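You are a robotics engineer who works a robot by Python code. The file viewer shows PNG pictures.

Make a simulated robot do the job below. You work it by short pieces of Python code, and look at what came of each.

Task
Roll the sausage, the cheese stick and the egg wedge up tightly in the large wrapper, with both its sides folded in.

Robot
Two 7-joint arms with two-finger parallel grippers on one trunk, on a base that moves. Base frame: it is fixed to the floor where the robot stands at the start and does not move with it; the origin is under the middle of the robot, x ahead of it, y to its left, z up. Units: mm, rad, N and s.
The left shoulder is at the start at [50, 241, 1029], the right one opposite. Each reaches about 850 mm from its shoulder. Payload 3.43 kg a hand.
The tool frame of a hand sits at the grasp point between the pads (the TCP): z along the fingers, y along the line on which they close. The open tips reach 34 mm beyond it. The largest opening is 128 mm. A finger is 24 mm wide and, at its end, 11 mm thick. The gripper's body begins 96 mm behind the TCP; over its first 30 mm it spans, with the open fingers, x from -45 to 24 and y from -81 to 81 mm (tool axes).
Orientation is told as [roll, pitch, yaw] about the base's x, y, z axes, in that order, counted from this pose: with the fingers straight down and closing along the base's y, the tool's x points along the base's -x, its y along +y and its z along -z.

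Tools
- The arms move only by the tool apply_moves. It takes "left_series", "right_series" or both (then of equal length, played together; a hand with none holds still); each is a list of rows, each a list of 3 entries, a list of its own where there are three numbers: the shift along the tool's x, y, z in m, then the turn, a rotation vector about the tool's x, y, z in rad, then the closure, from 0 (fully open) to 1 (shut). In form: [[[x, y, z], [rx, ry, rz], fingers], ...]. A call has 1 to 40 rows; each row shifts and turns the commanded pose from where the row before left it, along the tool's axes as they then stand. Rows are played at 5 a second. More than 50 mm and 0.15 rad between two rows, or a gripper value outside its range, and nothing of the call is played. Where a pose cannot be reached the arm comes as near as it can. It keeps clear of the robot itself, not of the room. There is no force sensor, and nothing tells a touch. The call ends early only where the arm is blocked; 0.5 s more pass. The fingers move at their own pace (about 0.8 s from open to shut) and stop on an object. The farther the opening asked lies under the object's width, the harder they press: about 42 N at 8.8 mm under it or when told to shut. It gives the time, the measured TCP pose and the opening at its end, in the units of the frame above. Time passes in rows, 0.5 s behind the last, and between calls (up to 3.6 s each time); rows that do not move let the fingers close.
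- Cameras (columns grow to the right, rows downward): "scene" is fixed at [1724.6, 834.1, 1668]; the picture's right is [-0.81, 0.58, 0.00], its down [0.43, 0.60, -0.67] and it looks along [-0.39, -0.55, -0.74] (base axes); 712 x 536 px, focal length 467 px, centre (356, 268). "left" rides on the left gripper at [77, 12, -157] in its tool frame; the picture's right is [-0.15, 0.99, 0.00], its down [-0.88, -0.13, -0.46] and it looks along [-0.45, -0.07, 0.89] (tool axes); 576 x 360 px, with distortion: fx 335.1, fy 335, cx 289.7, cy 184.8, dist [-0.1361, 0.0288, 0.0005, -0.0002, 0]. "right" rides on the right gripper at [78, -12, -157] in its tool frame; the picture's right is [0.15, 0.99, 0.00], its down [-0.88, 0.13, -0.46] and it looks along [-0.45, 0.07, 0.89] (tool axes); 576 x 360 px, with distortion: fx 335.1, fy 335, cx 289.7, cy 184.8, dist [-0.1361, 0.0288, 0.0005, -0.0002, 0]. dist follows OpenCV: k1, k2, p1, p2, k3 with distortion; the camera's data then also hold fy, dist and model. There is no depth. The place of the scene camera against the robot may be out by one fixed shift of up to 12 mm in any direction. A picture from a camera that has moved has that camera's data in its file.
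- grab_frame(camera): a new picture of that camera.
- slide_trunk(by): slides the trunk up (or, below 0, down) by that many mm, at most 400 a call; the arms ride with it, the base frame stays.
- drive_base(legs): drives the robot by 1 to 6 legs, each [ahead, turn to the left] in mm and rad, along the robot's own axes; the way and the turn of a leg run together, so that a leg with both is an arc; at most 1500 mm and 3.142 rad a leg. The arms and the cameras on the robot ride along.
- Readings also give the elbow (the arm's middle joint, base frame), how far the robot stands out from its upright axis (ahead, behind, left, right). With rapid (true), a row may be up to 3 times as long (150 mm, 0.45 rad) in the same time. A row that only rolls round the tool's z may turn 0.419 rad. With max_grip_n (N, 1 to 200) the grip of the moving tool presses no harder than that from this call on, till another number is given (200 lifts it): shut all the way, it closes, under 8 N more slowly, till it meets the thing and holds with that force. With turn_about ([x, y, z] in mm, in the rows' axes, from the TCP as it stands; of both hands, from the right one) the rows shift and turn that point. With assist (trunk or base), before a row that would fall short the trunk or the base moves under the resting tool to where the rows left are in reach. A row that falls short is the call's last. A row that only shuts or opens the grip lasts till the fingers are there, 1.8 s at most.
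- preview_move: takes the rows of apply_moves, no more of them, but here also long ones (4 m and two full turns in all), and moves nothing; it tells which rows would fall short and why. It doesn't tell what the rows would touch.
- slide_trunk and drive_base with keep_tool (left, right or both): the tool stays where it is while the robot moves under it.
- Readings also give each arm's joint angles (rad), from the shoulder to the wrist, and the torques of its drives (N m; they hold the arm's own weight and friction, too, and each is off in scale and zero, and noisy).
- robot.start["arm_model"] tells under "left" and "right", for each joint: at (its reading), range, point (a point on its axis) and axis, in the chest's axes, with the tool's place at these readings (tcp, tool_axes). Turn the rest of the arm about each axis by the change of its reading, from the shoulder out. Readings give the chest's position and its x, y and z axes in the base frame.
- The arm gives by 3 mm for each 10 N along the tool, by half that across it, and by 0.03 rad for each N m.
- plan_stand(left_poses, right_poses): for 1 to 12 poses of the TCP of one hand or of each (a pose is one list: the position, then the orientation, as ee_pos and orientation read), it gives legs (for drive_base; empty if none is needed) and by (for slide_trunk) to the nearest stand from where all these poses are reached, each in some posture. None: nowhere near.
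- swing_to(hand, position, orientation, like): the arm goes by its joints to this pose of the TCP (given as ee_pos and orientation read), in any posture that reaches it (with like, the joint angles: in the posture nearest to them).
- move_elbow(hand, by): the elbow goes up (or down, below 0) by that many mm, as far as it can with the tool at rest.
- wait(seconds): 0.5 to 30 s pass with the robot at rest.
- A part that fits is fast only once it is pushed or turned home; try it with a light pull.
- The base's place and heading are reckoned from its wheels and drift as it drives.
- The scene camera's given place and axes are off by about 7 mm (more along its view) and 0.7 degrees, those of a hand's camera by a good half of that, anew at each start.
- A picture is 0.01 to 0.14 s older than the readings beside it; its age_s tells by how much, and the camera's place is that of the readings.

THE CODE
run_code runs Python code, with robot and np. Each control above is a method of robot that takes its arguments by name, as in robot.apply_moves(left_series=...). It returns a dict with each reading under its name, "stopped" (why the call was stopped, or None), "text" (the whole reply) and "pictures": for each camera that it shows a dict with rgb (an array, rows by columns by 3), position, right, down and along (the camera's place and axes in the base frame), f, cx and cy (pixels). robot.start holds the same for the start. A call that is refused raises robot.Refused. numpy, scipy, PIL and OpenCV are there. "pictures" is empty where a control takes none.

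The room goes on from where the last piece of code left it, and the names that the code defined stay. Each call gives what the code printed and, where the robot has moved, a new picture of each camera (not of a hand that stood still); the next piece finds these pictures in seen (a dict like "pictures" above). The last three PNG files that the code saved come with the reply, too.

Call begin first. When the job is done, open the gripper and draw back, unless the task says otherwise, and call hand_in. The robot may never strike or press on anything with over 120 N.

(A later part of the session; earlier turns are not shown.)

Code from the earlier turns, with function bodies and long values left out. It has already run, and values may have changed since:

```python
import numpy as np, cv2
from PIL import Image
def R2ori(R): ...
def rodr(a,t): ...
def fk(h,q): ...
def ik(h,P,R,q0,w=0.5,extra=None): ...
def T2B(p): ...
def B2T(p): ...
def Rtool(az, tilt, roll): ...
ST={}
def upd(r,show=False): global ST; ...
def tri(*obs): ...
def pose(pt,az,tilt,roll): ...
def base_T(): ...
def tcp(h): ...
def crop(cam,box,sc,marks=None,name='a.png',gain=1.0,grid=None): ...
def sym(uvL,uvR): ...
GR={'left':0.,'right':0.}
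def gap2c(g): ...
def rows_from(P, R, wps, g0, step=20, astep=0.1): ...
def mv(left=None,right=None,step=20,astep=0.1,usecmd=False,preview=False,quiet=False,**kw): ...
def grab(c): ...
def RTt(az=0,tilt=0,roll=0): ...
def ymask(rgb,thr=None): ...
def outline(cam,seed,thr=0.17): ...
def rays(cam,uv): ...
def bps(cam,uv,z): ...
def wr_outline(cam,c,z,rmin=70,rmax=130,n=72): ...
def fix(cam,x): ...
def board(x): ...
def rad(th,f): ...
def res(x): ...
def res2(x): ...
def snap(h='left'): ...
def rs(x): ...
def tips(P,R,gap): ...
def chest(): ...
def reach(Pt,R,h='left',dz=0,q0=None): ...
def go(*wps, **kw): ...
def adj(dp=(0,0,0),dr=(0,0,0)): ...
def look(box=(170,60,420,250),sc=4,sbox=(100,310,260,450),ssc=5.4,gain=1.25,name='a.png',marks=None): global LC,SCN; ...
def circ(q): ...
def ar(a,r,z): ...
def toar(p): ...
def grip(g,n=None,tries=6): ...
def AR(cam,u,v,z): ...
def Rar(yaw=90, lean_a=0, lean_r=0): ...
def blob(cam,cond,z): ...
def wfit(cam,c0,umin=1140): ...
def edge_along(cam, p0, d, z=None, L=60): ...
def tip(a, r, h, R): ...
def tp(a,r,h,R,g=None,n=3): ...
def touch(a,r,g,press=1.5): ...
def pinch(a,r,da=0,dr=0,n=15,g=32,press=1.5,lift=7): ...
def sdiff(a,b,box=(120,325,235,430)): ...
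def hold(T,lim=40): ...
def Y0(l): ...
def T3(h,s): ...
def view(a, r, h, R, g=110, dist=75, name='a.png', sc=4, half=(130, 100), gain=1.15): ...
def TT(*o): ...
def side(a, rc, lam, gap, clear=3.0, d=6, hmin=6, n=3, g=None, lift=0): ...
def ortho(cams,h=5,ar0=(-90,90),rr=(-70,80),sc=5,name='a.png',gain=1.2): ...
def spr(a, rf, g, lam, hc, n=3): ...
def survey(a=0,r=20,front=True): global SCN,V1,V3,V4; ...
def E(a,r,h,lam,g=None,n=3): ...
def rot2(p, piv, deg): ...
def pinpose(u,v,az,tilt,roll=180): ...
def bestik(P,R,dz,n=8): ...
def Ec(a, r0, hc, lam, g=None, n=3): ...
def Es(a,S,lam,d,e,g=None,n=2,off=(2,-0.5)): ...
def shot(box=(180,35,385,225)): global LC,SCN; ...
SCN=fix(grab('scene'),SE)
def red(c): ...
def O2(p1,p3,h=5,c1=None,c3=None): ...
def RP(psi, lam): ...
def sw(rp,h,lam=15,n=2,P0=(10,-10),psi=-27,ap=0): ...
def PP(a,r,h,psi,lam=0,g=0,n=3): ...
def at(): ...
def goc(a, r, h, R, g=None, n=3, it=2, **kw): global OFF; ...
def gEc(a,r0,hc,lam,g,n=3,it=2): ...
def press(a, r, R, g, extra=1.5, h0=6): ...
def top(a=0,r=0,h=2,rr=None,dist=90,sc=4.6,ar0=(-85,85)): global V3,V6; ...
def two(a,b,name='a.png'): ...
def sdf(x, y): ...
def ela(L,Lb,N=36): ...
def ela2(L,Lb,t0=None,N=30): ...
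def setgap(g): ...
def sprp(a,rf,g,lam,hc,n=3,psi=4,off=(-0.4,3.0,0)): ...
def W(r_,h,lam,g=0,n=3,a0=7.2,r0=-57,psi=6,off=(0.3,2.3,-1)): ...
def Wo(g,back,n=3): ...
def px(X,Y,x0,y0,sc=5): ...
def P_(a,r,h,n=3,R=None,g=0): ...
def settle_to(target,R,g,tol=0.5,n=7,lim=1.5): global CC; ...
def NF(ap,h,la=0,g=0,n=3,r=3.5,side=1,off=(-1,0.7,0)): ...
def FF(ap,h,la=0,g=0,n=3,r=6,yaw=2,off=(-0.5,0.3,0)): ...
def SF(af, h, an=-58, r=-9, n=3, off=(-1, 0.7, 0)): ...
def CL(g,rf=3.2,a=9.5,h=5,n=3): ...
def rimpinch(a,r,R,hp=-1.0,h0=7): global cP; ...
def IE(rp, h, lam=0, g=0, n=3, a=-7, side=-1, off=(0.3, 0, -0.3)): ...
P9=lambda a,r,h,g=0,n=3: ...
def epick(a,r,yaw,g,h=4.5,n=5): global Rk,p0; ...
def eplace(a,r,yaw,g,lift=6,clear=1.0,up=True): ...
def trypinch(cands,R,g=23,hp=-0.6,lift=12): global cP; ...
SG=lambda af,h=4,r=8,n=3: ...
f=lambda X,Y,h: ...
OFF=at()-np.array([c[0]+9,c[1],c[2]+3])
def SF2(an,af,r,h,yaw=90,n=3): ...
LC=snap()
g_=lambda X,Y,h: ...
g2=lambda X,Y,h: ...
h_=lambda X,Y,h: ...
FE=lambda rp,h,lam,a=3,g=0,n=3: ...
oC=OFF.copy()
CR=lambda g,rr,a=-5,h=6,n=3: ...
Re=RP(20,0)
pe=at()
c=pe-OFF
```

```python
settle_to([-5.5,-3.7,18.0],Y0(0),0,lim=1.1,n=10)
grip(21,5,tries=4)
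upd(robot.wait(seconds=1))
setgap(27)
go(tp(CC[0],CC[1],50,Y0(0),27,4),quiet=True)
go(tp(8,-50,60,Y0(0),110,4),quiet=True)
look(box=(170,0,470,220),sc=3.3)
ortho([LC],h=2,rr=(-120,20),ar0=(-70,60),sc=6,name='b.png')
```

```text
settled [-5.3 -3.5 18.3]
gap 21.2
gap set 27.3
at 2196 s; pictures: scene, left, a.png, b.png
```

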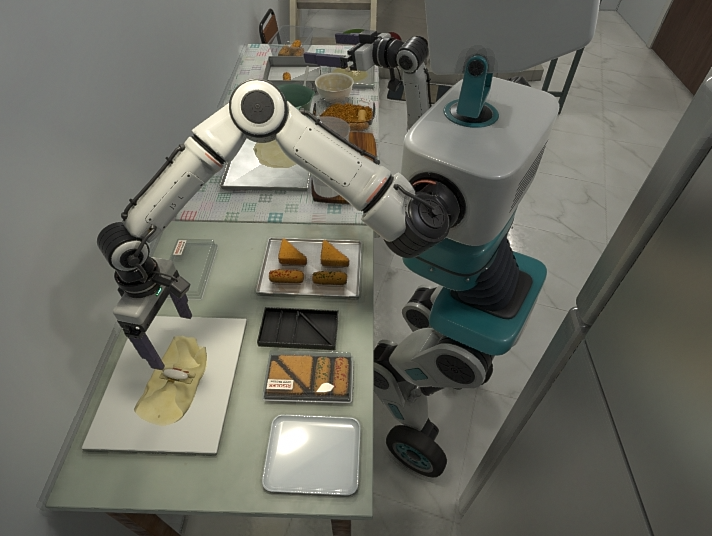

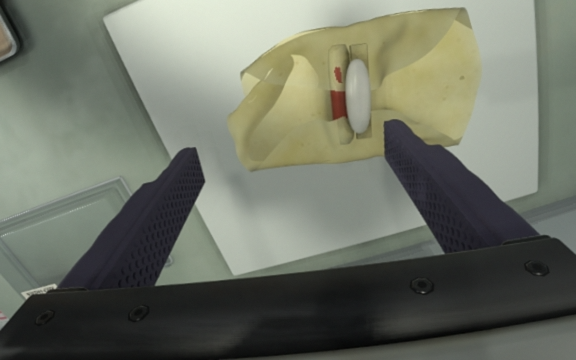

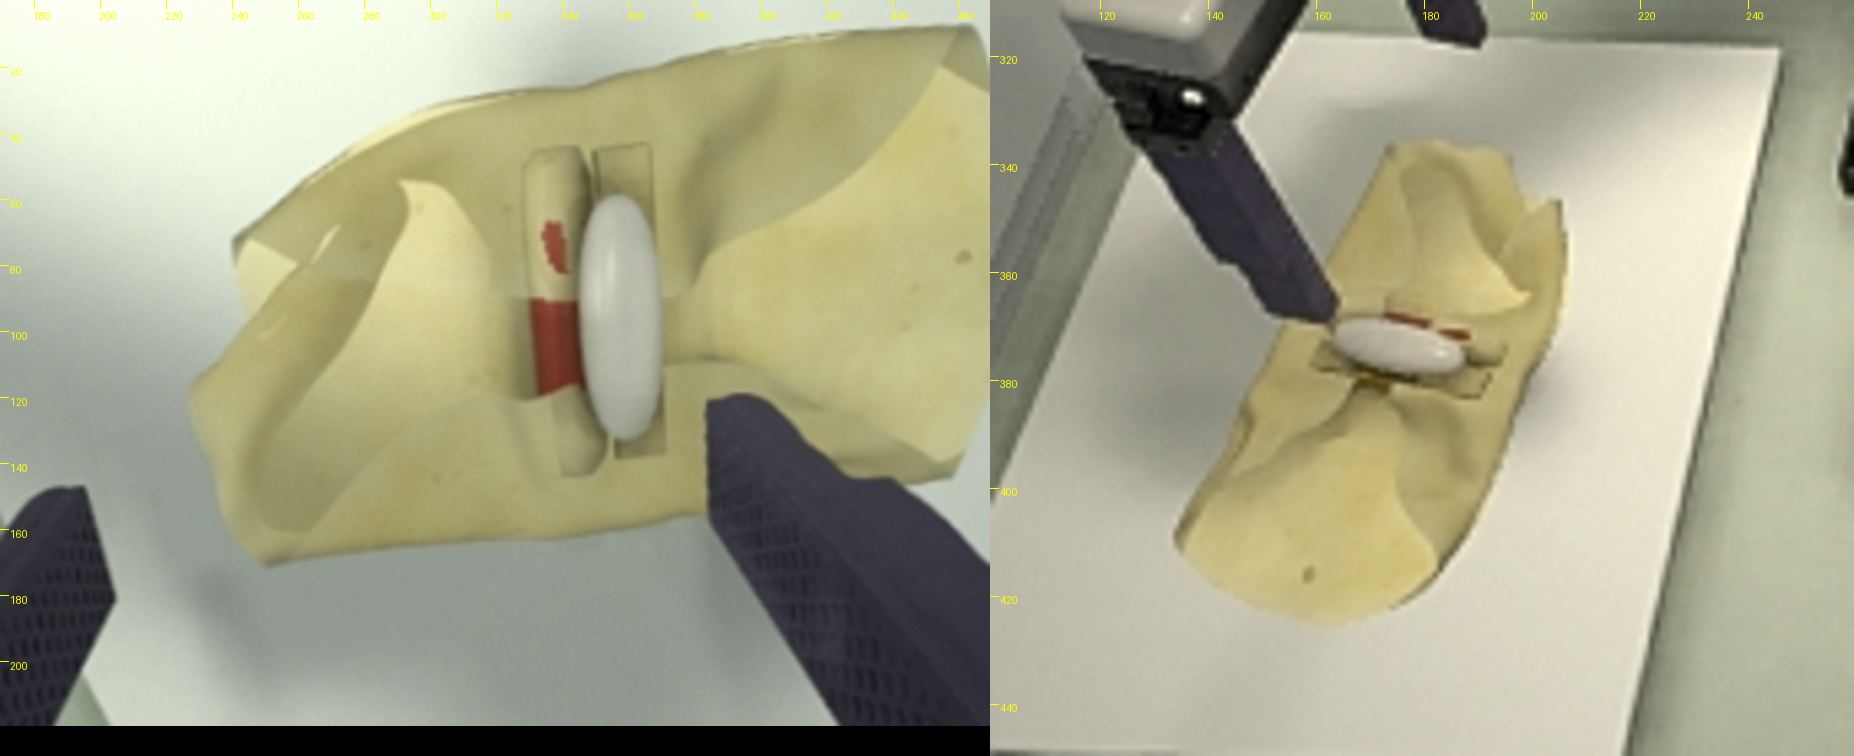

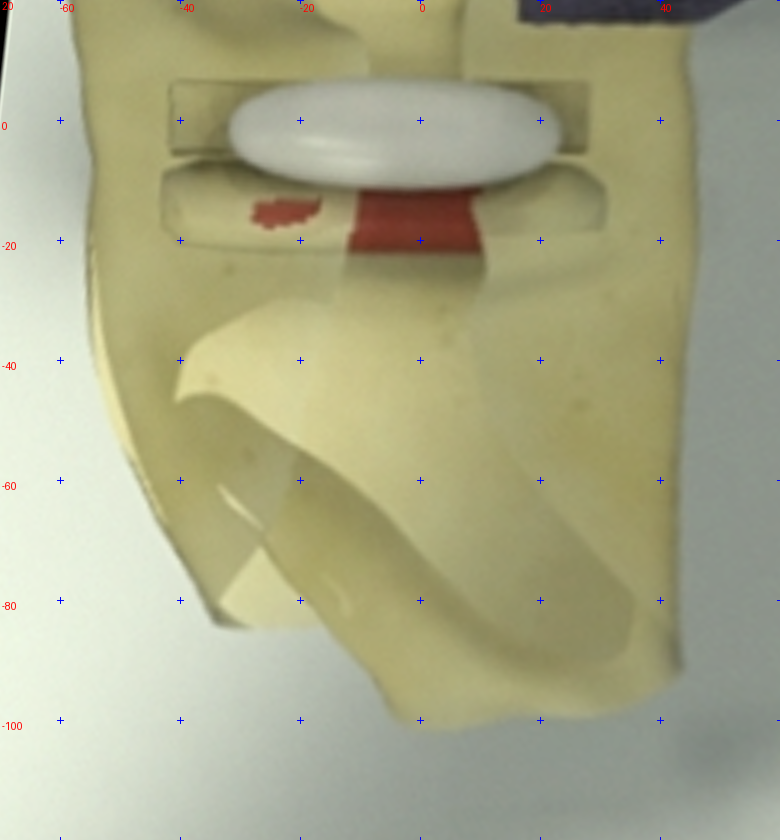

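```python
go(tp(7,-94,35,Y0(0),24,4),quiet=True);setgap(23)
goc(7,-95,20,Y0(0),23,n=3,it=1)
goc(7,-95,5,Y0(0),23,n=4,it=2)
c=np.array([7,-95,5])-OFF;oz=OFF[2];z=1.0-oz
go(tp(c[0],c[1],z,Y0(0),23,2),quiet=True);print(at())
go(tp(c[0],c[1]+3,z,Y0(0),12,3),tp(c[0],c[1]+6,z,Y0(0),0,3),tp(c[0],c[1]+6,z,Y0(0),0,3),quiet=True,max_grip_n=12);print(at(),ST['left_finger_gap'])
go(tp(c[0],c[1]+9,z+14,Y0(0),0,3),quiet=True);print(at(),ST['left_finger_gap'])
look(box=(190,40,470,230),sc=3.5,sbox=(130,310,240,420),ssc=6.2)
```

```text
gap set 23.3
at [  6.4 -94.4  20.8] off [ 0.5 -2.2  1.7] gap 23.3
at [  6.8 -94.6   4.3] off [ 1.4 -2.3  0.9] gap 23.3
[  6.4 -95.2   2. ]
[  5.7 -90.3   2.2] 2.1
[  6.5 -86.8  16.8] 2.1
at 2205 s; pictures: scene, left, a.png
```

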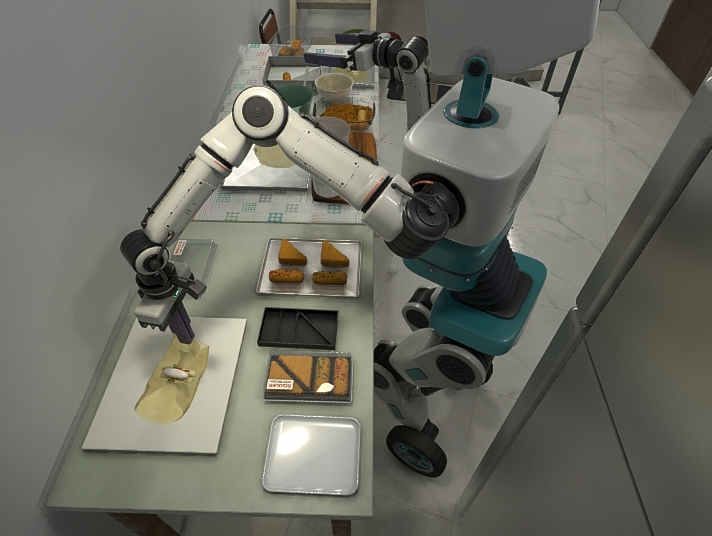

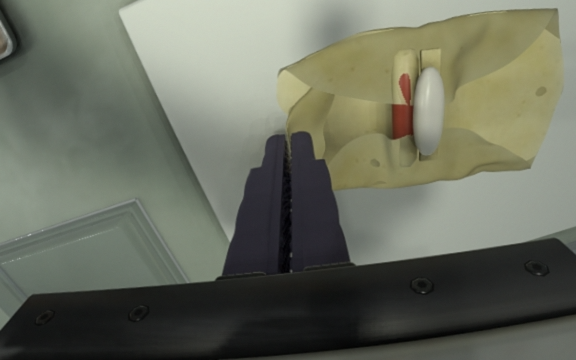

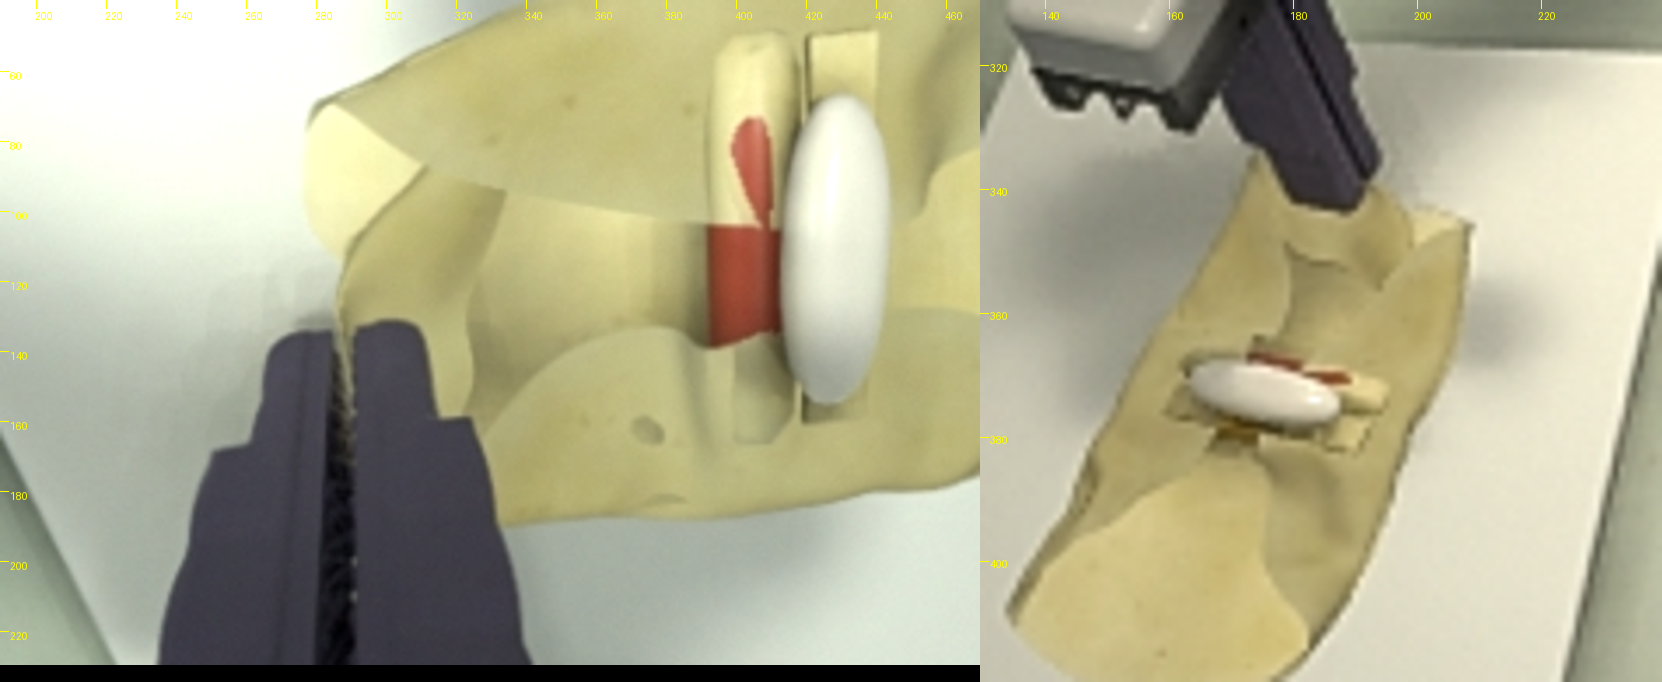

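```python
oP=(0.6,-2.2,1.2)
PE=lambda r,h,lam,a=2,g=0,n=3: tp(a-oP[0],r-oP[1],h-oP[2],Y0(lam),g,n)
go(PE(-76,31,0,5),PE(-62,47,-3,4),PE(-45,58,-7,3),PE(-28,63,-12,2),quiet=True);print(at(),ST['left_finger_gap'])
look(box=(190,40,470,230),sc=3.5,sbox=(130,310,240,420),ssc=6.2,name='b.png')
go(PE(-13,62,-17,0),PE(0,58,-22,-1),quiet=True);print(at(),ST['left_finger_gap'])
look(box=(170,40,450,230),sc=3.5,sbox=(130,310,240,420),ssc=6.2)
```

```text
[  2.1 -28.3  62. ] 2.1
[-0.1  0.3 58.2] 2.1
at 2210 s; pictures: scene, left, b.png, a.png
```

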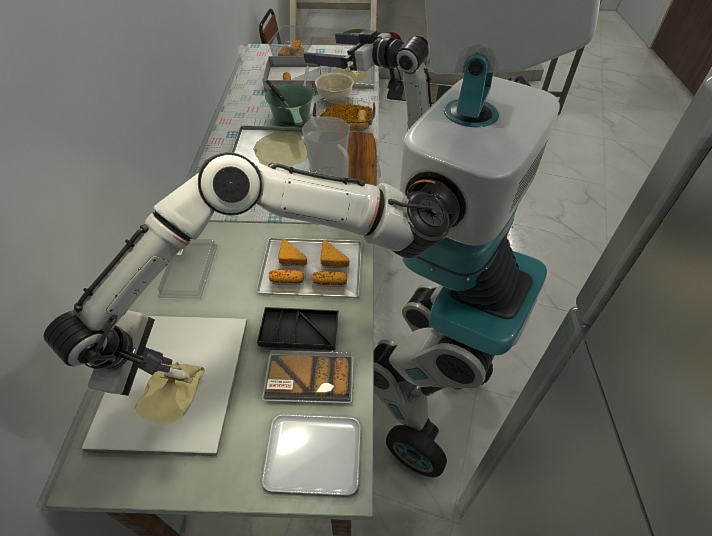

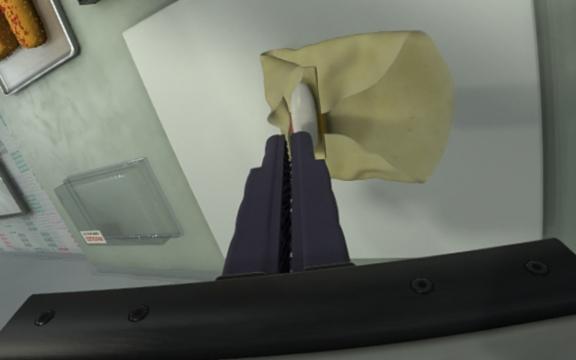

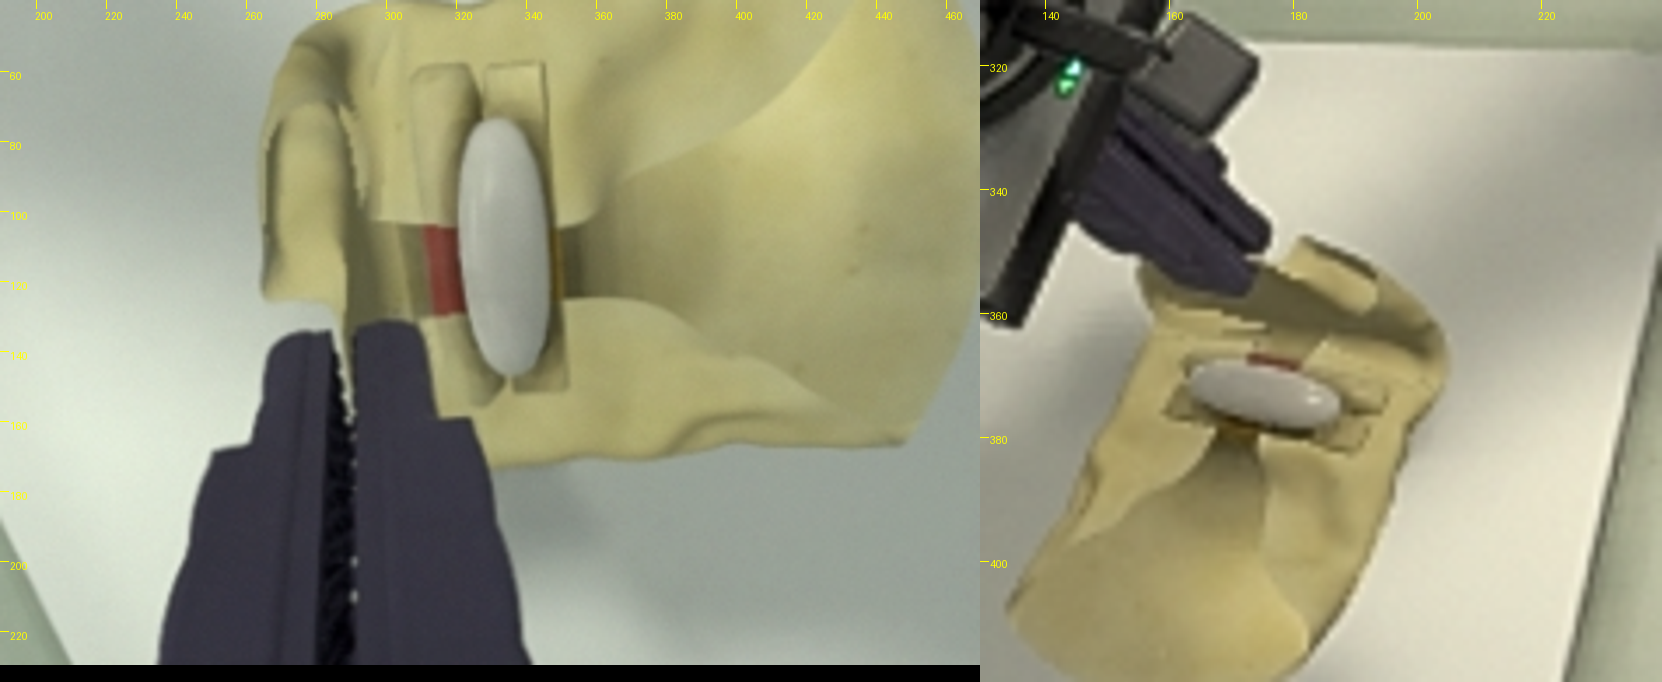

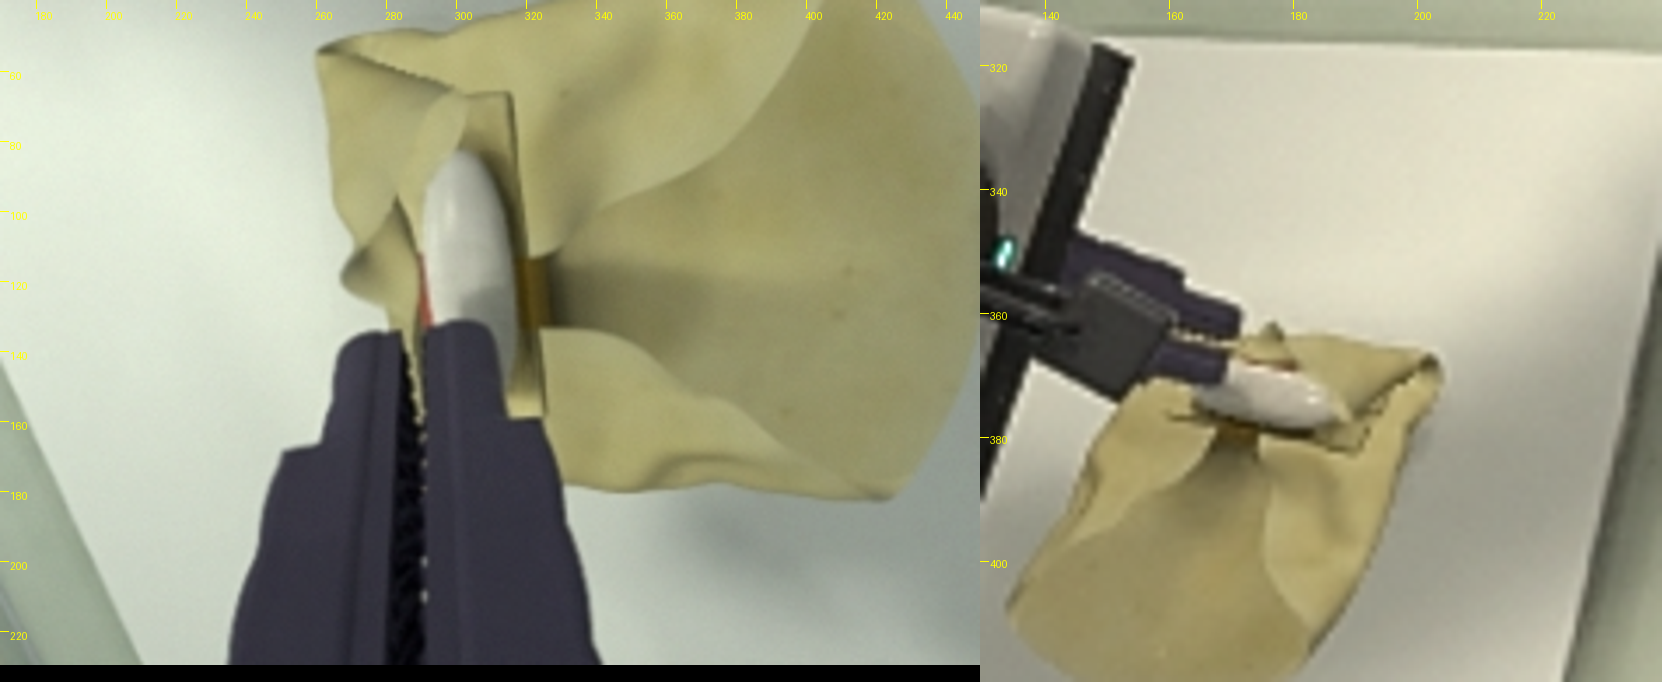

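```python
go(PE(11,52,-28,-1),PE(21,44,-33,-1),quiet=True);print(at(),ST['left_finger_gap'])
look(box=(170,40,450,230),sc=3.5,sbox=(130,310,240,420),ssc=6.2,name='b.png')
go(PE(27,34,-38,-1),quiet=True);print(at(),ST['left_finger_gap'])
look(box=(170,40,450,230),sc=3.5,sbox=(130,310,240,420),ssc=6.2)
```

```text
[-1.4 20.2 44. ] 2.1
[ 0.8 27.2 34.8] 2.1
at 2212 s; pictures: scene, left, b.png, a.png
```

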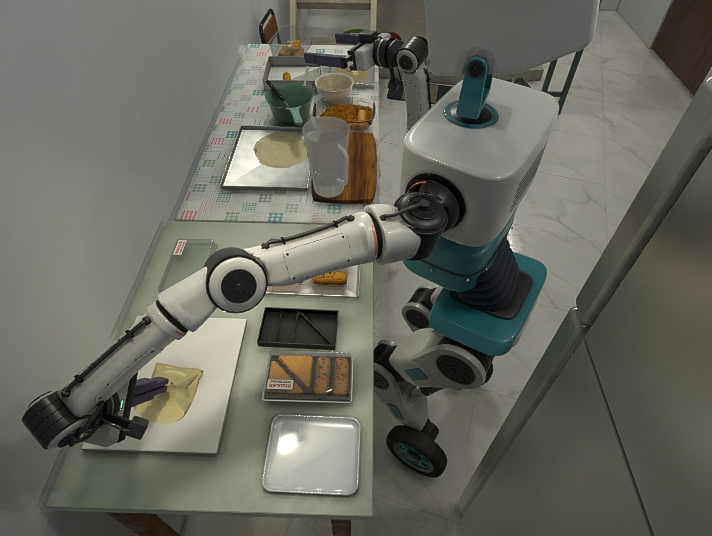

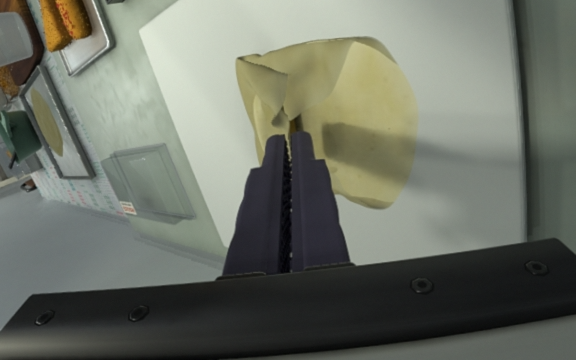

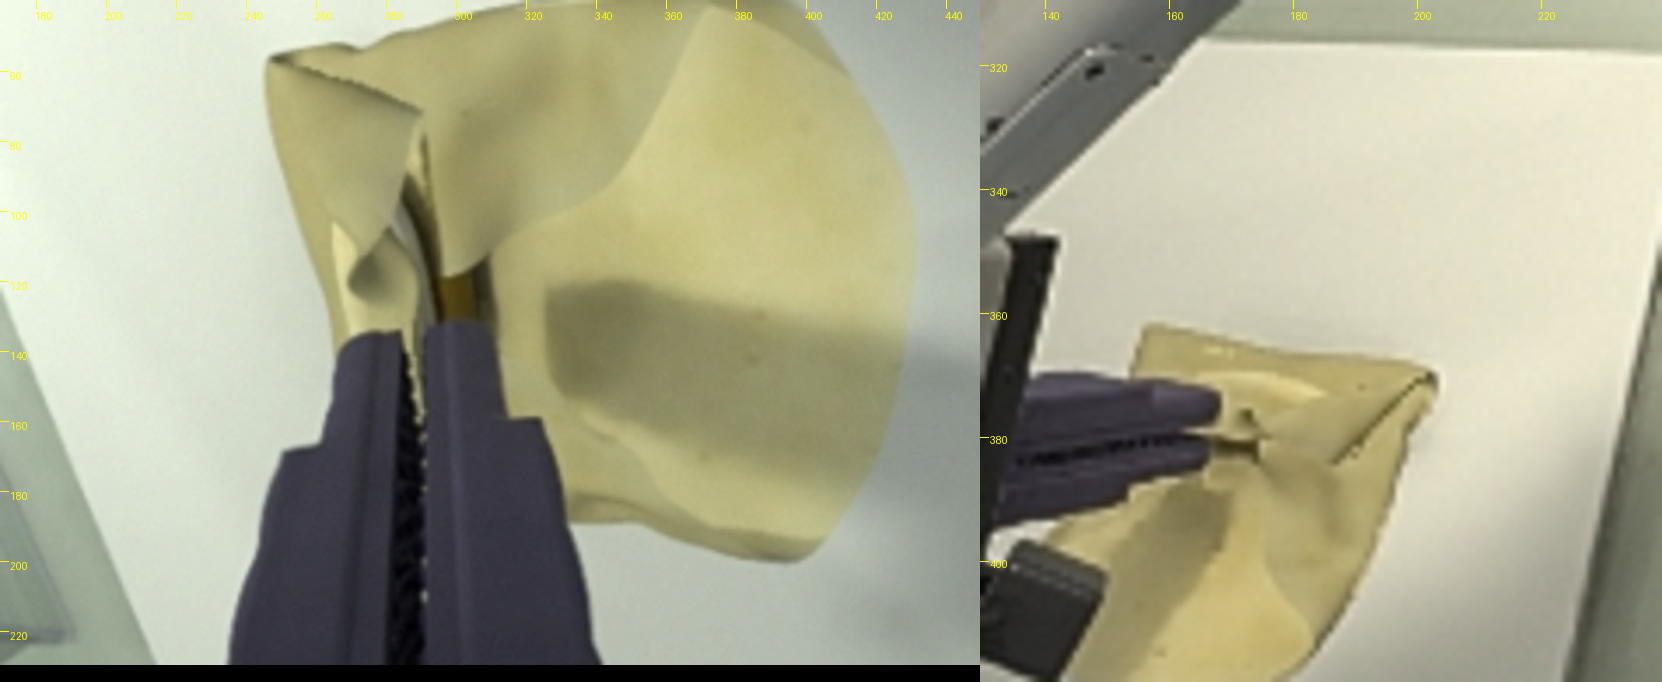

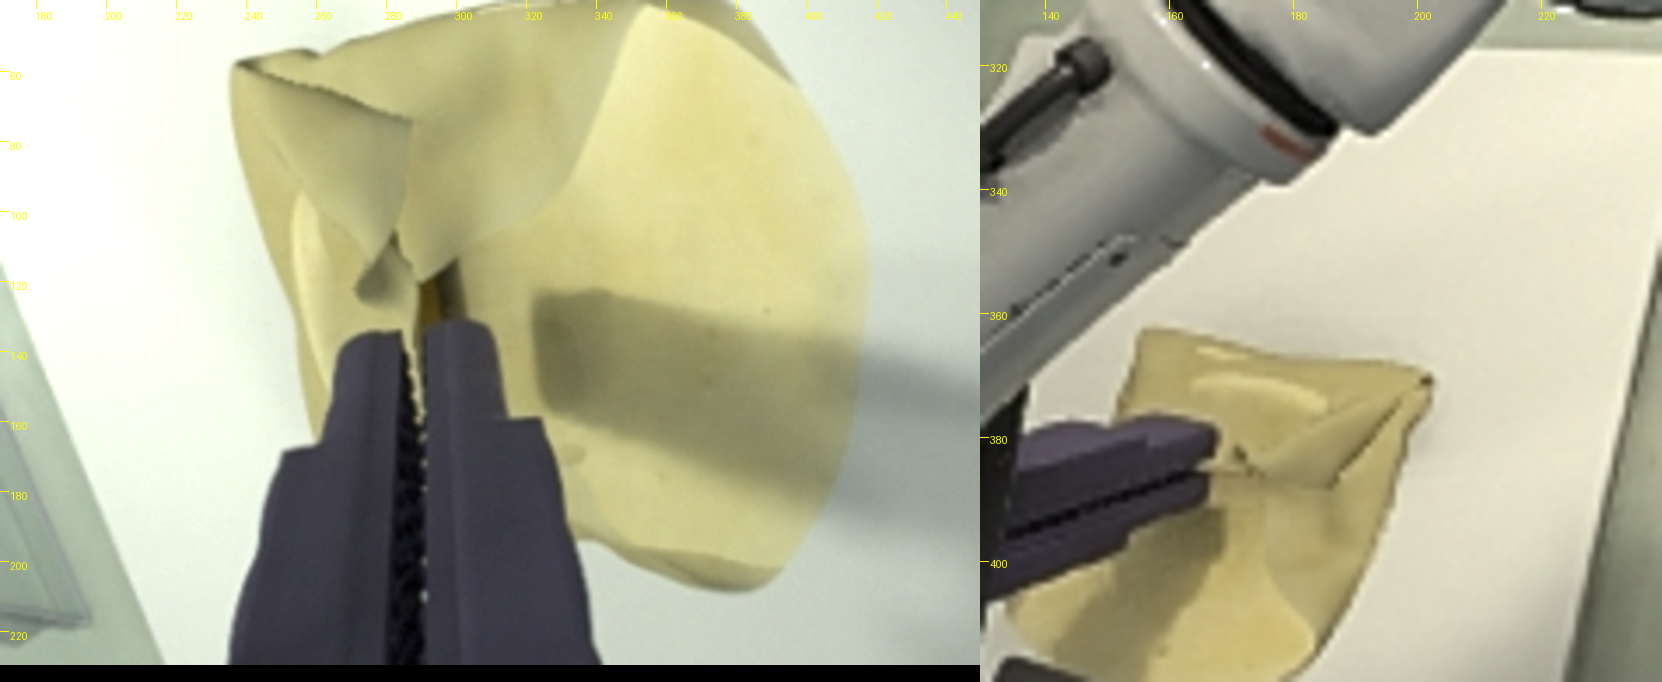

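```python
import linecache, inspect, re
def src(name):
    ks=sorted([k for k in linecache.cache if re.match(r'code\d+$',k)],key=lambda k:int(k[4:]))
    out=None
    for k in ks:
        L=linecache.cache[k][2]
        for i,l in enumerate(L):
            if l.startswith('def '+name+'(') or l.startswith(name+'=lambda'):
                j=i+1
                while j<len(L) and (L[j].startswith(' ') or L[j].strip()==''): j+=1
                out=(k,''.join(L[i:j]))
    return out
for n in ['go','tp','Y0','RP','Rar','at','goc','settle_to','setgap','grip','PE','CL','CR','look','view','top','ortho','upd']:
    s=src(n)
    print(s[0] if s else None, '\n', s[1] if s else '')
ks=sorted([k for k in linecache.cache if re.match(r'code\d+$',k)],key=lambda k:int(k[4:]))
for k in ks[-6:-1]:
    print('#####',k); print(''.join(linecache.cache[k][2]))
```

```text
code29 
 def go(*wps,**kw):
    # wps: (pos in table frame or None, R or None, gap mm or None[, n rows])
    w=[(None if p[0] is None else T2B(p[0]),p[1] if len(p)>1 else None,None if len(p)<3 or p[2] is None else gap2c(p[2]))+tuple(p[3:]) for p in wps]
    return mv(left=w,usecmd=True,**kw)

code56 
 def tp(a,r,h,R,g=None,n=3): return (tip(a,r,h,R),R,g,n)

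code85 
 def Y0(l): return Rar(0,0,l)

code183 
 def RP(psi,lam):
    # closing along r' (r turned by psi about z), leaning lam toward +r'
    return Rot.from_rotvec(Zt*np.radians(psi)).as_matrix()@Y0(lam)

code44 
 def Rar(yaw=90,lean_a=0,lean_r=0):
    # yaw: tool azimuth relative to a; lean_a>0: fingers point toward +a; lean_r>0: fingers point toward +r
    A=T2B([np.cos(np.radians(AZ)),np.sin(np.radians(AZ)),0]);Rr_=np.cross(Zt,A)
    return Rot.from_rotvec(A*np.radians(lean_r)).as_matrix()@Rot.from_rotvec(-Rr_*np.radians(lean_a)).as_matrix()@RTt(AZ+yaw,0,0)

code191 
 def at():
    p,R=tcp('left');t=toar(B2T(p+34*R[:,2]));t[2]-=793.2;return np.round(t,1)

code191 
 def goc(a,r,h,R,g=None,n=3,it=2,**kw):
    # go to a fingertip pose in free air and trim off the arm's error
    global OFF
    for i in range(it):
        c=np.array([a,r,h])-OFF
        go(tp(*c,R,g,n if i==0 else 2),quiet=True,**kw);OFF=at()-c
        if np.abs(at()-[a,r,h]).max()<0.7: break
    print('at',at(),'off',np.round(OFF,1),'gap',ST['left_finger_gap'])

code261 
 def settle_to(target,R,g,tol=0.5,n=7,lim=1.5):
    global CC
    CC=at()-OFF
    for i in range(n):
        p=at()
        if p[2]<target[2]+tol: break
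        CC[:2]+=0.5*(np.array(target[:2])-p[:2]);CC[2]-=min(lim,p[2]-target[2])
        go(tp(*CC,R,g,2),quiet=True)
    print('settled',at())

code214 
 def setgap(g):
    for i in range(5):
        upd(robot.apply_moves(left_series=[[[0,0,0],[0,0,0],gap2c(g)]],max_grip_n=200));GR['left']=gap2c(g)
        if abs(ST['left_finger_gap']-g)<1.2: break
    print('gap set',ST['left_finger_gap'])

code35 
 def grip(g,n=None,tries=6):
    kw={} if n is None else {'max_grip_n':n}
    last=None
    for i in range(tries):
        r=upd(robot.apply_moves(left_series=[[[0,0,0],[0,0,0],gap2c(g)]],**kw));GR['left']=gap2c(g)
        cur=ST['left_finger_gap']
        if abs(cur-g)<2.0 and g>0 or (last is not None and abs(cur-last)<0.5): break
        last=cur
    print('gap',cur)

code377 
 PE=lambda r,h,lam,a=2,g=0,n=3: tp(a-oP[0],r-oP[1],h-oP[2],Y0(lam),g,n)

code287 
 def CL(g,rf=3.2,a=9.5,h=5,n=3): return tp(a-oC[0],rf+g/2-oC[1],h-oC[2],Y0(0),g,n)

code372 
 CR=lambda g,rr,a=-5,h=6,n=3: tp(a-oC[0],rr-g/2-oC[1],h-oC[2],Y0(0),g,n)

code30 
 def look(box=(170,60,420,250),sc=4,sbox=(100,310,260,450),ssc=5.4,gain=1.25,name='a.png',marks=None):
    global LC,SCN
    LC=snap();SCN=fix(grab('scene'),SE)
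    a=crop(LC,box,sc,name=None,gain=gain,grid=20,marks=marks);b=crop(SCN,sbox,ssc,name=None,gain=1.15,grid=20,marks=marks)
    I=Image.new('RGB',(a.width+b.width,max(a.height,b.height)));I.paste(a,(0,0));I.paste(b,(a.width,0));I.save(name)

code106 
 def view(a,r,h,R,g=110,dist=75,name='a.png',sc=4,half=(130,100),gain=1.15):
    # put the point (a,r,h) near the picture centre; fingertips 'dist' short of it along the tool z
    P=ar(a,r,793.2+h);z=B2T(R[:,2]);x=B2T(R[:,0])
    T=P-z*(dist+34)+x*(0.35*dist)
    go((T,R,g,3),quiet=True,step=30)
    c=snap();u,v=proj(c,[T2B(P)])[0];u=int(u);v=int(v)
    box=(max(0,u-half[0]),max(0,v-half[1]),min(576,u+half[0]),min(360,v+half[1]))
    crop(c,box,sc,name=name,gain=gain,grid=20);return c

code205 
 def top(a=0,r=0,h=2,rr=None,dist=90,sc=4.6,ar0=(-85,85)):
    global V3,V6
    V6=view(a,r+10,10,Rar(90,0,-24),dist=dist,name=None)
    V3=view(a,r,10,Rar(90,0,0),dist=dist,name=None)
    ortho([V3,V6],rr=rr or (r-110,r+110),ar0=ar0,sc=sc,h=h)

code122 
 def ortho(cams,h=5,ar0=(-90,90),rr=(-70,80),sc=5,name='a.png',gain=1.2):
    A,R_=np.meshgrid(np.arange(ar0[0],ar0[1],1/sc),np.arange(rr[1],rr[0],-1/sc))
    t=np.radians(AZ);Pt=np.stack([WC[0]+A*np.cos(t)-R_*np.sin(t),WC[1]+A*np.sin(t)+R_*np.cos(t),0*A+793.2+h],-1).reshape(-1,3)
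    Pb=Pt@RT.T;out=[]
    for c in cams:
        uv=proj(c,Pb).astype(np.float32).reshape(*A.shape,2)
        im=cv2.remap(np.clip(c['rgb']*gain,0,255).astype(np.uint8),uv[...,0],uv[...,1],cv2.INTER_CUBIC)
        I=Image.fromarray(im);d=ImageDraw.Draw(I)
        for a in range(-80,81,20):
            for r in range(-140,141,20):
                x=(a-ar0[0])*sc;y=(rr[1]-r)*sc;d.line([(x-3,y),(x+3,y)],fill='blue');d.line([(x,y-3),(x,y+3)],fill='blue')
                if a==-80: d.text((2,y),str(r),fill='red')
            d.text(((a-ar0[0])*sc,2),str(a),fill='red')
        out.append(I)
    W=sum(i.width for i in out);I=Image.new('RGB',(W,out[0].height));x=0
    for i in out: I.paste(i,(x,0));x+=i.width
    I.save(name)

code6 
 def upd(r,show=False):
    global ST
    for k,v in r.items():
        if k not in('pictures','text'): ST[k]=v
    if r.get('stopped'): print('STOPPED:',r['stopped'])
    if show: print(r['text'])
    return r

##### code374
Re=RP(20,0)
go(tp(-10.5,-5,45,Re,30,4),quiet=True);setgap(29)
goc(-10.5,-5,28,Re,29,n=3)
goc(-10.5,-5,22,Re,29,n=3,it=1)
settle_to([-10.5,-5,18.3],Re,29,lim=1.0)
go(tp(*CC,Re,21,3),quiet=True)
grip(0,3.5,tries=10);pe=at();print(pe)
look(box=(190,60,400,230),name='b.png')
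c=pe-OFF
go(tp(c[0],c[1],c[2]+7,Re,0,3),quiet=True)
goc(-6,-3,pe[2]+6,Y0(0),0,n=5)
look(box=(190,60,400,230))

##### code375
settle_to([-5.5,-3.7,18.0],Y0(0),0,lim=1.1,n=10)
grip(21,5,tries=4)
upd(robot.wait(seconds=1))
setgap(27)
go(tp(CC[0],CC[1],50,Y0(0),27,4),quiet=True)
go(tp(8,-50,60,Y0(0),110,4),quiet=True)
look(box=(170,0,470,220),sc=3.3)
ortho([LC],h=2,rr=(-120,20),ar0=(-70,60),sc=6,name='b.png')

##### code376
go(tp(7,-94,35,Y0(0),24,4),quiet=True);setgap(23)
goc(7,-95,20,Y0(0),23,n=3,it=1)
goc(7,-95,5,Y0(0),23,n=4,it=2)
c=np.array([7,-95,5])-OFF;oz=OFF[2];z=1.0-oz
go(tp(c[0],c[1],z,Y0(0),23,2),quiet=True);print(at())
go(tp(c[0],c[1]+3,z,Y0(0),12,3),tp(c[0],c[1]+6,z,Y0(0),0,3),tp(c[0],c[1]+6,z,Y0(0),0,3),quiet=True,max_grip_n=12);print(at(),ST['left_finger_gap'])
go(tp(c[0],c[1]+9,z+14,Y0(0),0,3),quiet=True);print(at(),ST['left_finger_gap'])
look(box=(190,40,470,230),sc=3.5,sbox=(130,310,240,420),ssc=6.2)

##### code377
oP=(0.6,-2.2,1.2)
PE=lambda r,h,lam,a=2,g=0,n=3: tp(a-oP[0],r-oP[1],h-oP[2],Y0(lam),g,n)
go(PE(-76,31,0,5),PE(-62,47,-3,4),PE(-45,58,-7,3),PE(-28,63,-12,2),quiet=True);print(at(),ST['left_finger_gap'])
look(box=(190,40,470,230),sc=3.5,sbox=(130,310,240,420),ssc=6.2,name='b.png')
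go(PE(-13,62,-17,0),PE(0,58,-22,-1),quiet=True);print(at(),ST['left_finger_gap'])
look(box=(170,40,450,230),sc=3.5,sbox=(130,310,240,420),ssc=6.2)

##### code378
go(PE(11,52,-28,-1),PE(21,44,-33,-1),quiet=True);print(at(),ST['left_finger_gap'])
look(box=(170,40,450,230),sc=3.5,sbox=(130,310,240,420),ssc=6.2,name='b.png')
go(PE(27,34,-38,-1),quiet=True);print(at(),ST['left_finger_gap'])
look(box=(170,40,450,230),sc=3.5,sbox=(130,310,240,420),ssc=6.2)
at 2212 s; pictures: none, as the robot has not moved
```

```python
print(at(),ST['left_finger_gap'],ST['left_elbow'])
look(box=(170,40,450,230),sc=3.5,sbox=(130,310,240,420),ssc=6.2)
Image.fromarray(LC['rgb']).resize((1152,720),Image.BICUBIC).save('b.png')
Image.fromarray(SCN['rgb']).resize((1424,1072),Image.BICUBIC).save('c.png')
```

```text
[ 0.8 27.2 34.8] 2.1 [1610.4, 358.0, 1124.5]
at 2212 s; pictures: a.png, b.png, c.png
```

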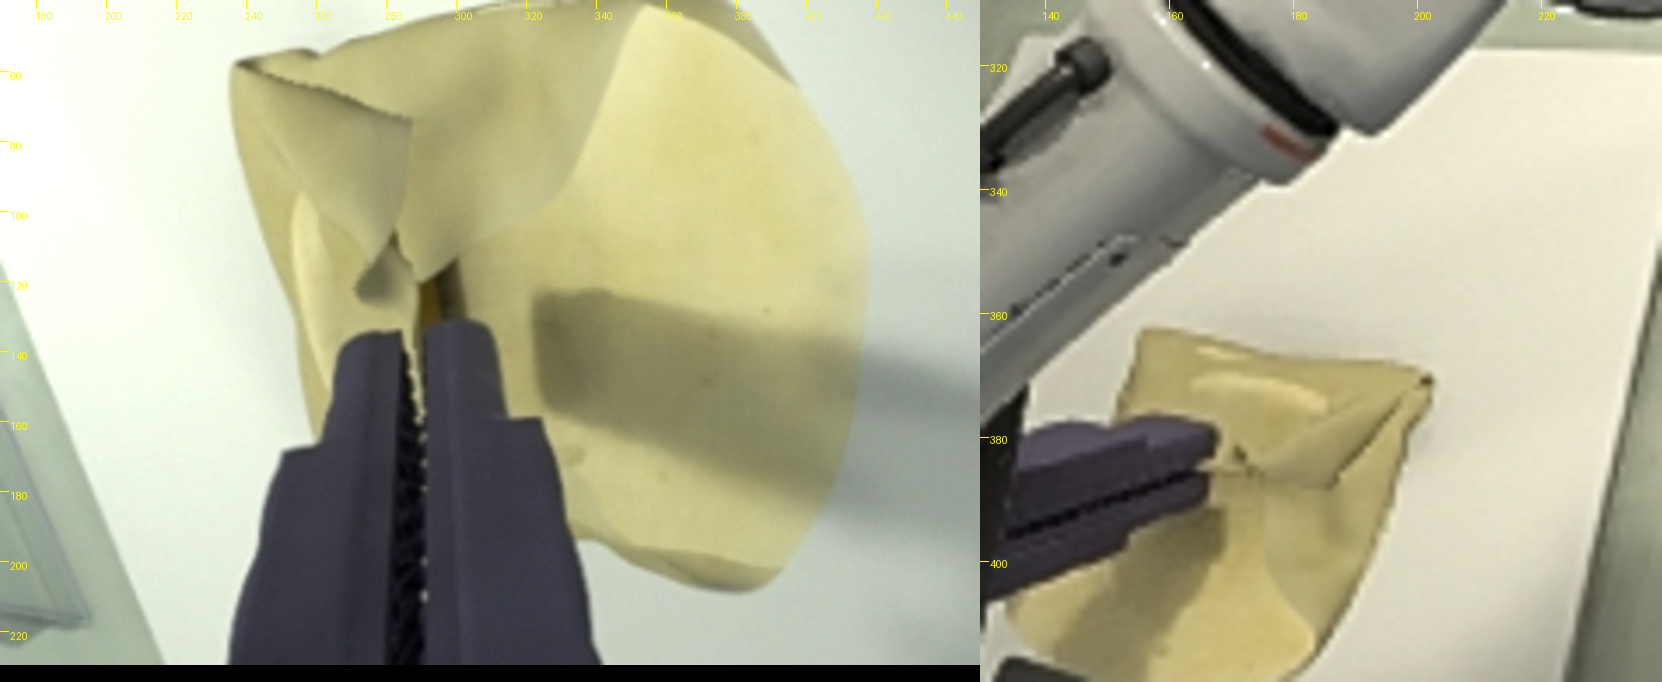

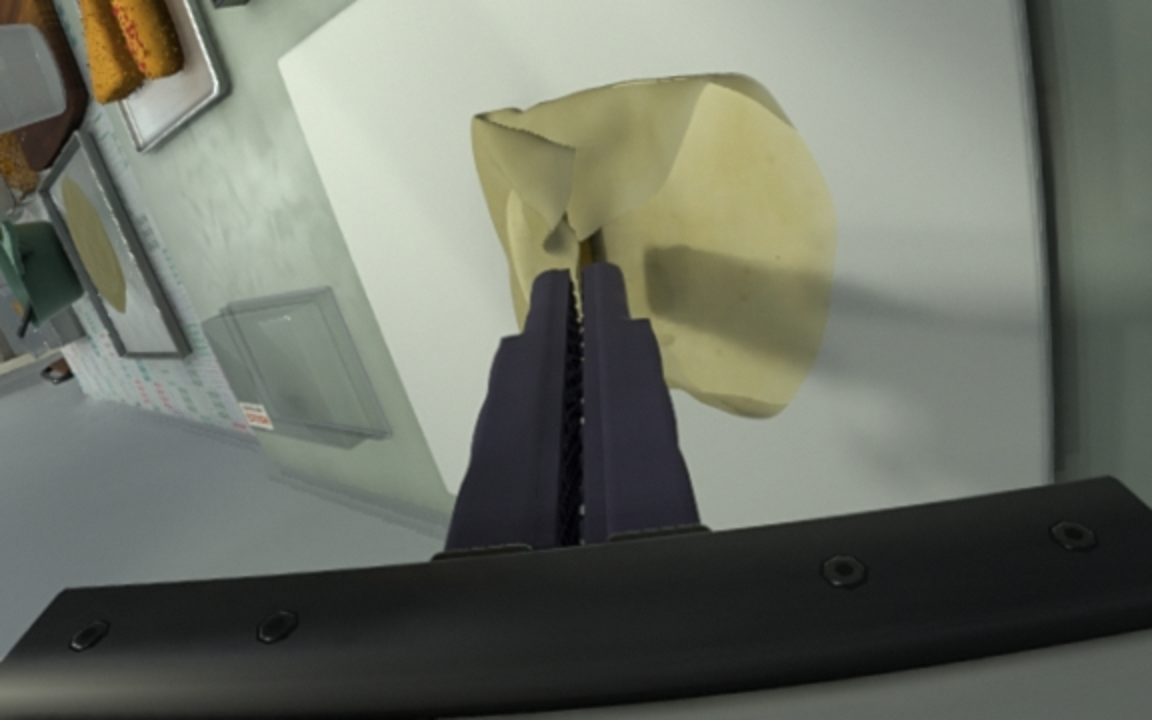

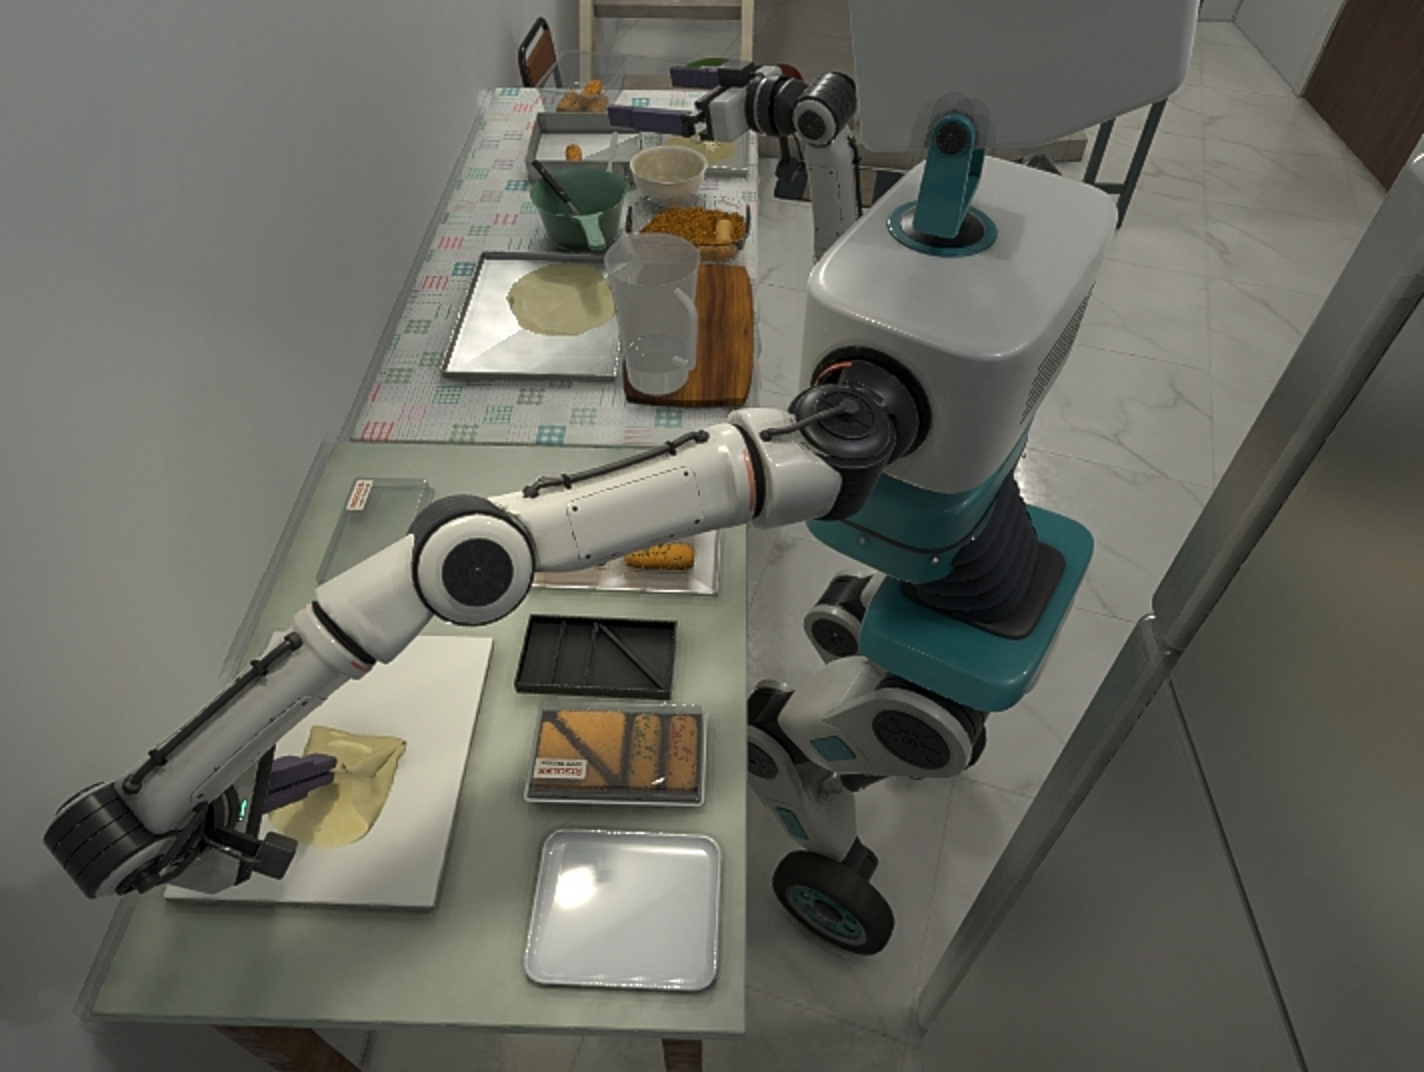

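```python
go(PE(28,24,-43,-1),quiet=True);print(at(),ST['left_finger_gap'])
look(box=(170,40,450,230),sc=3.5,sbox=(130,310,240,420),ssc=6.2,name='b.png')
go(PE(26,15,-45,-1),quiet=True);print(at(),ST['left_finger_gap'])
look(box=(170,40,450,230),sc=3.5,sbox=(130,310,240,420),ssc=6.2)
```

```text
!! ['left hand out of reach, approached as far as the arm can: row 3 (row 3: joint 3 at its end (1 is at the shoulder); short by 3.0 mm and 0.017 rad)'] None
[-0.4 27.3 26.8] 2.1
!! ['left hand out of reach, approached as far as the arm can: row 1 (row 1: joint 3 at its end (1 is at the shoulder); short by 4.0 mm and 0.017 rad)'] None
[-2.5 27.4 25. ] 2.1
at 2214 s; pictures: scene, left, b.png, a.png
```

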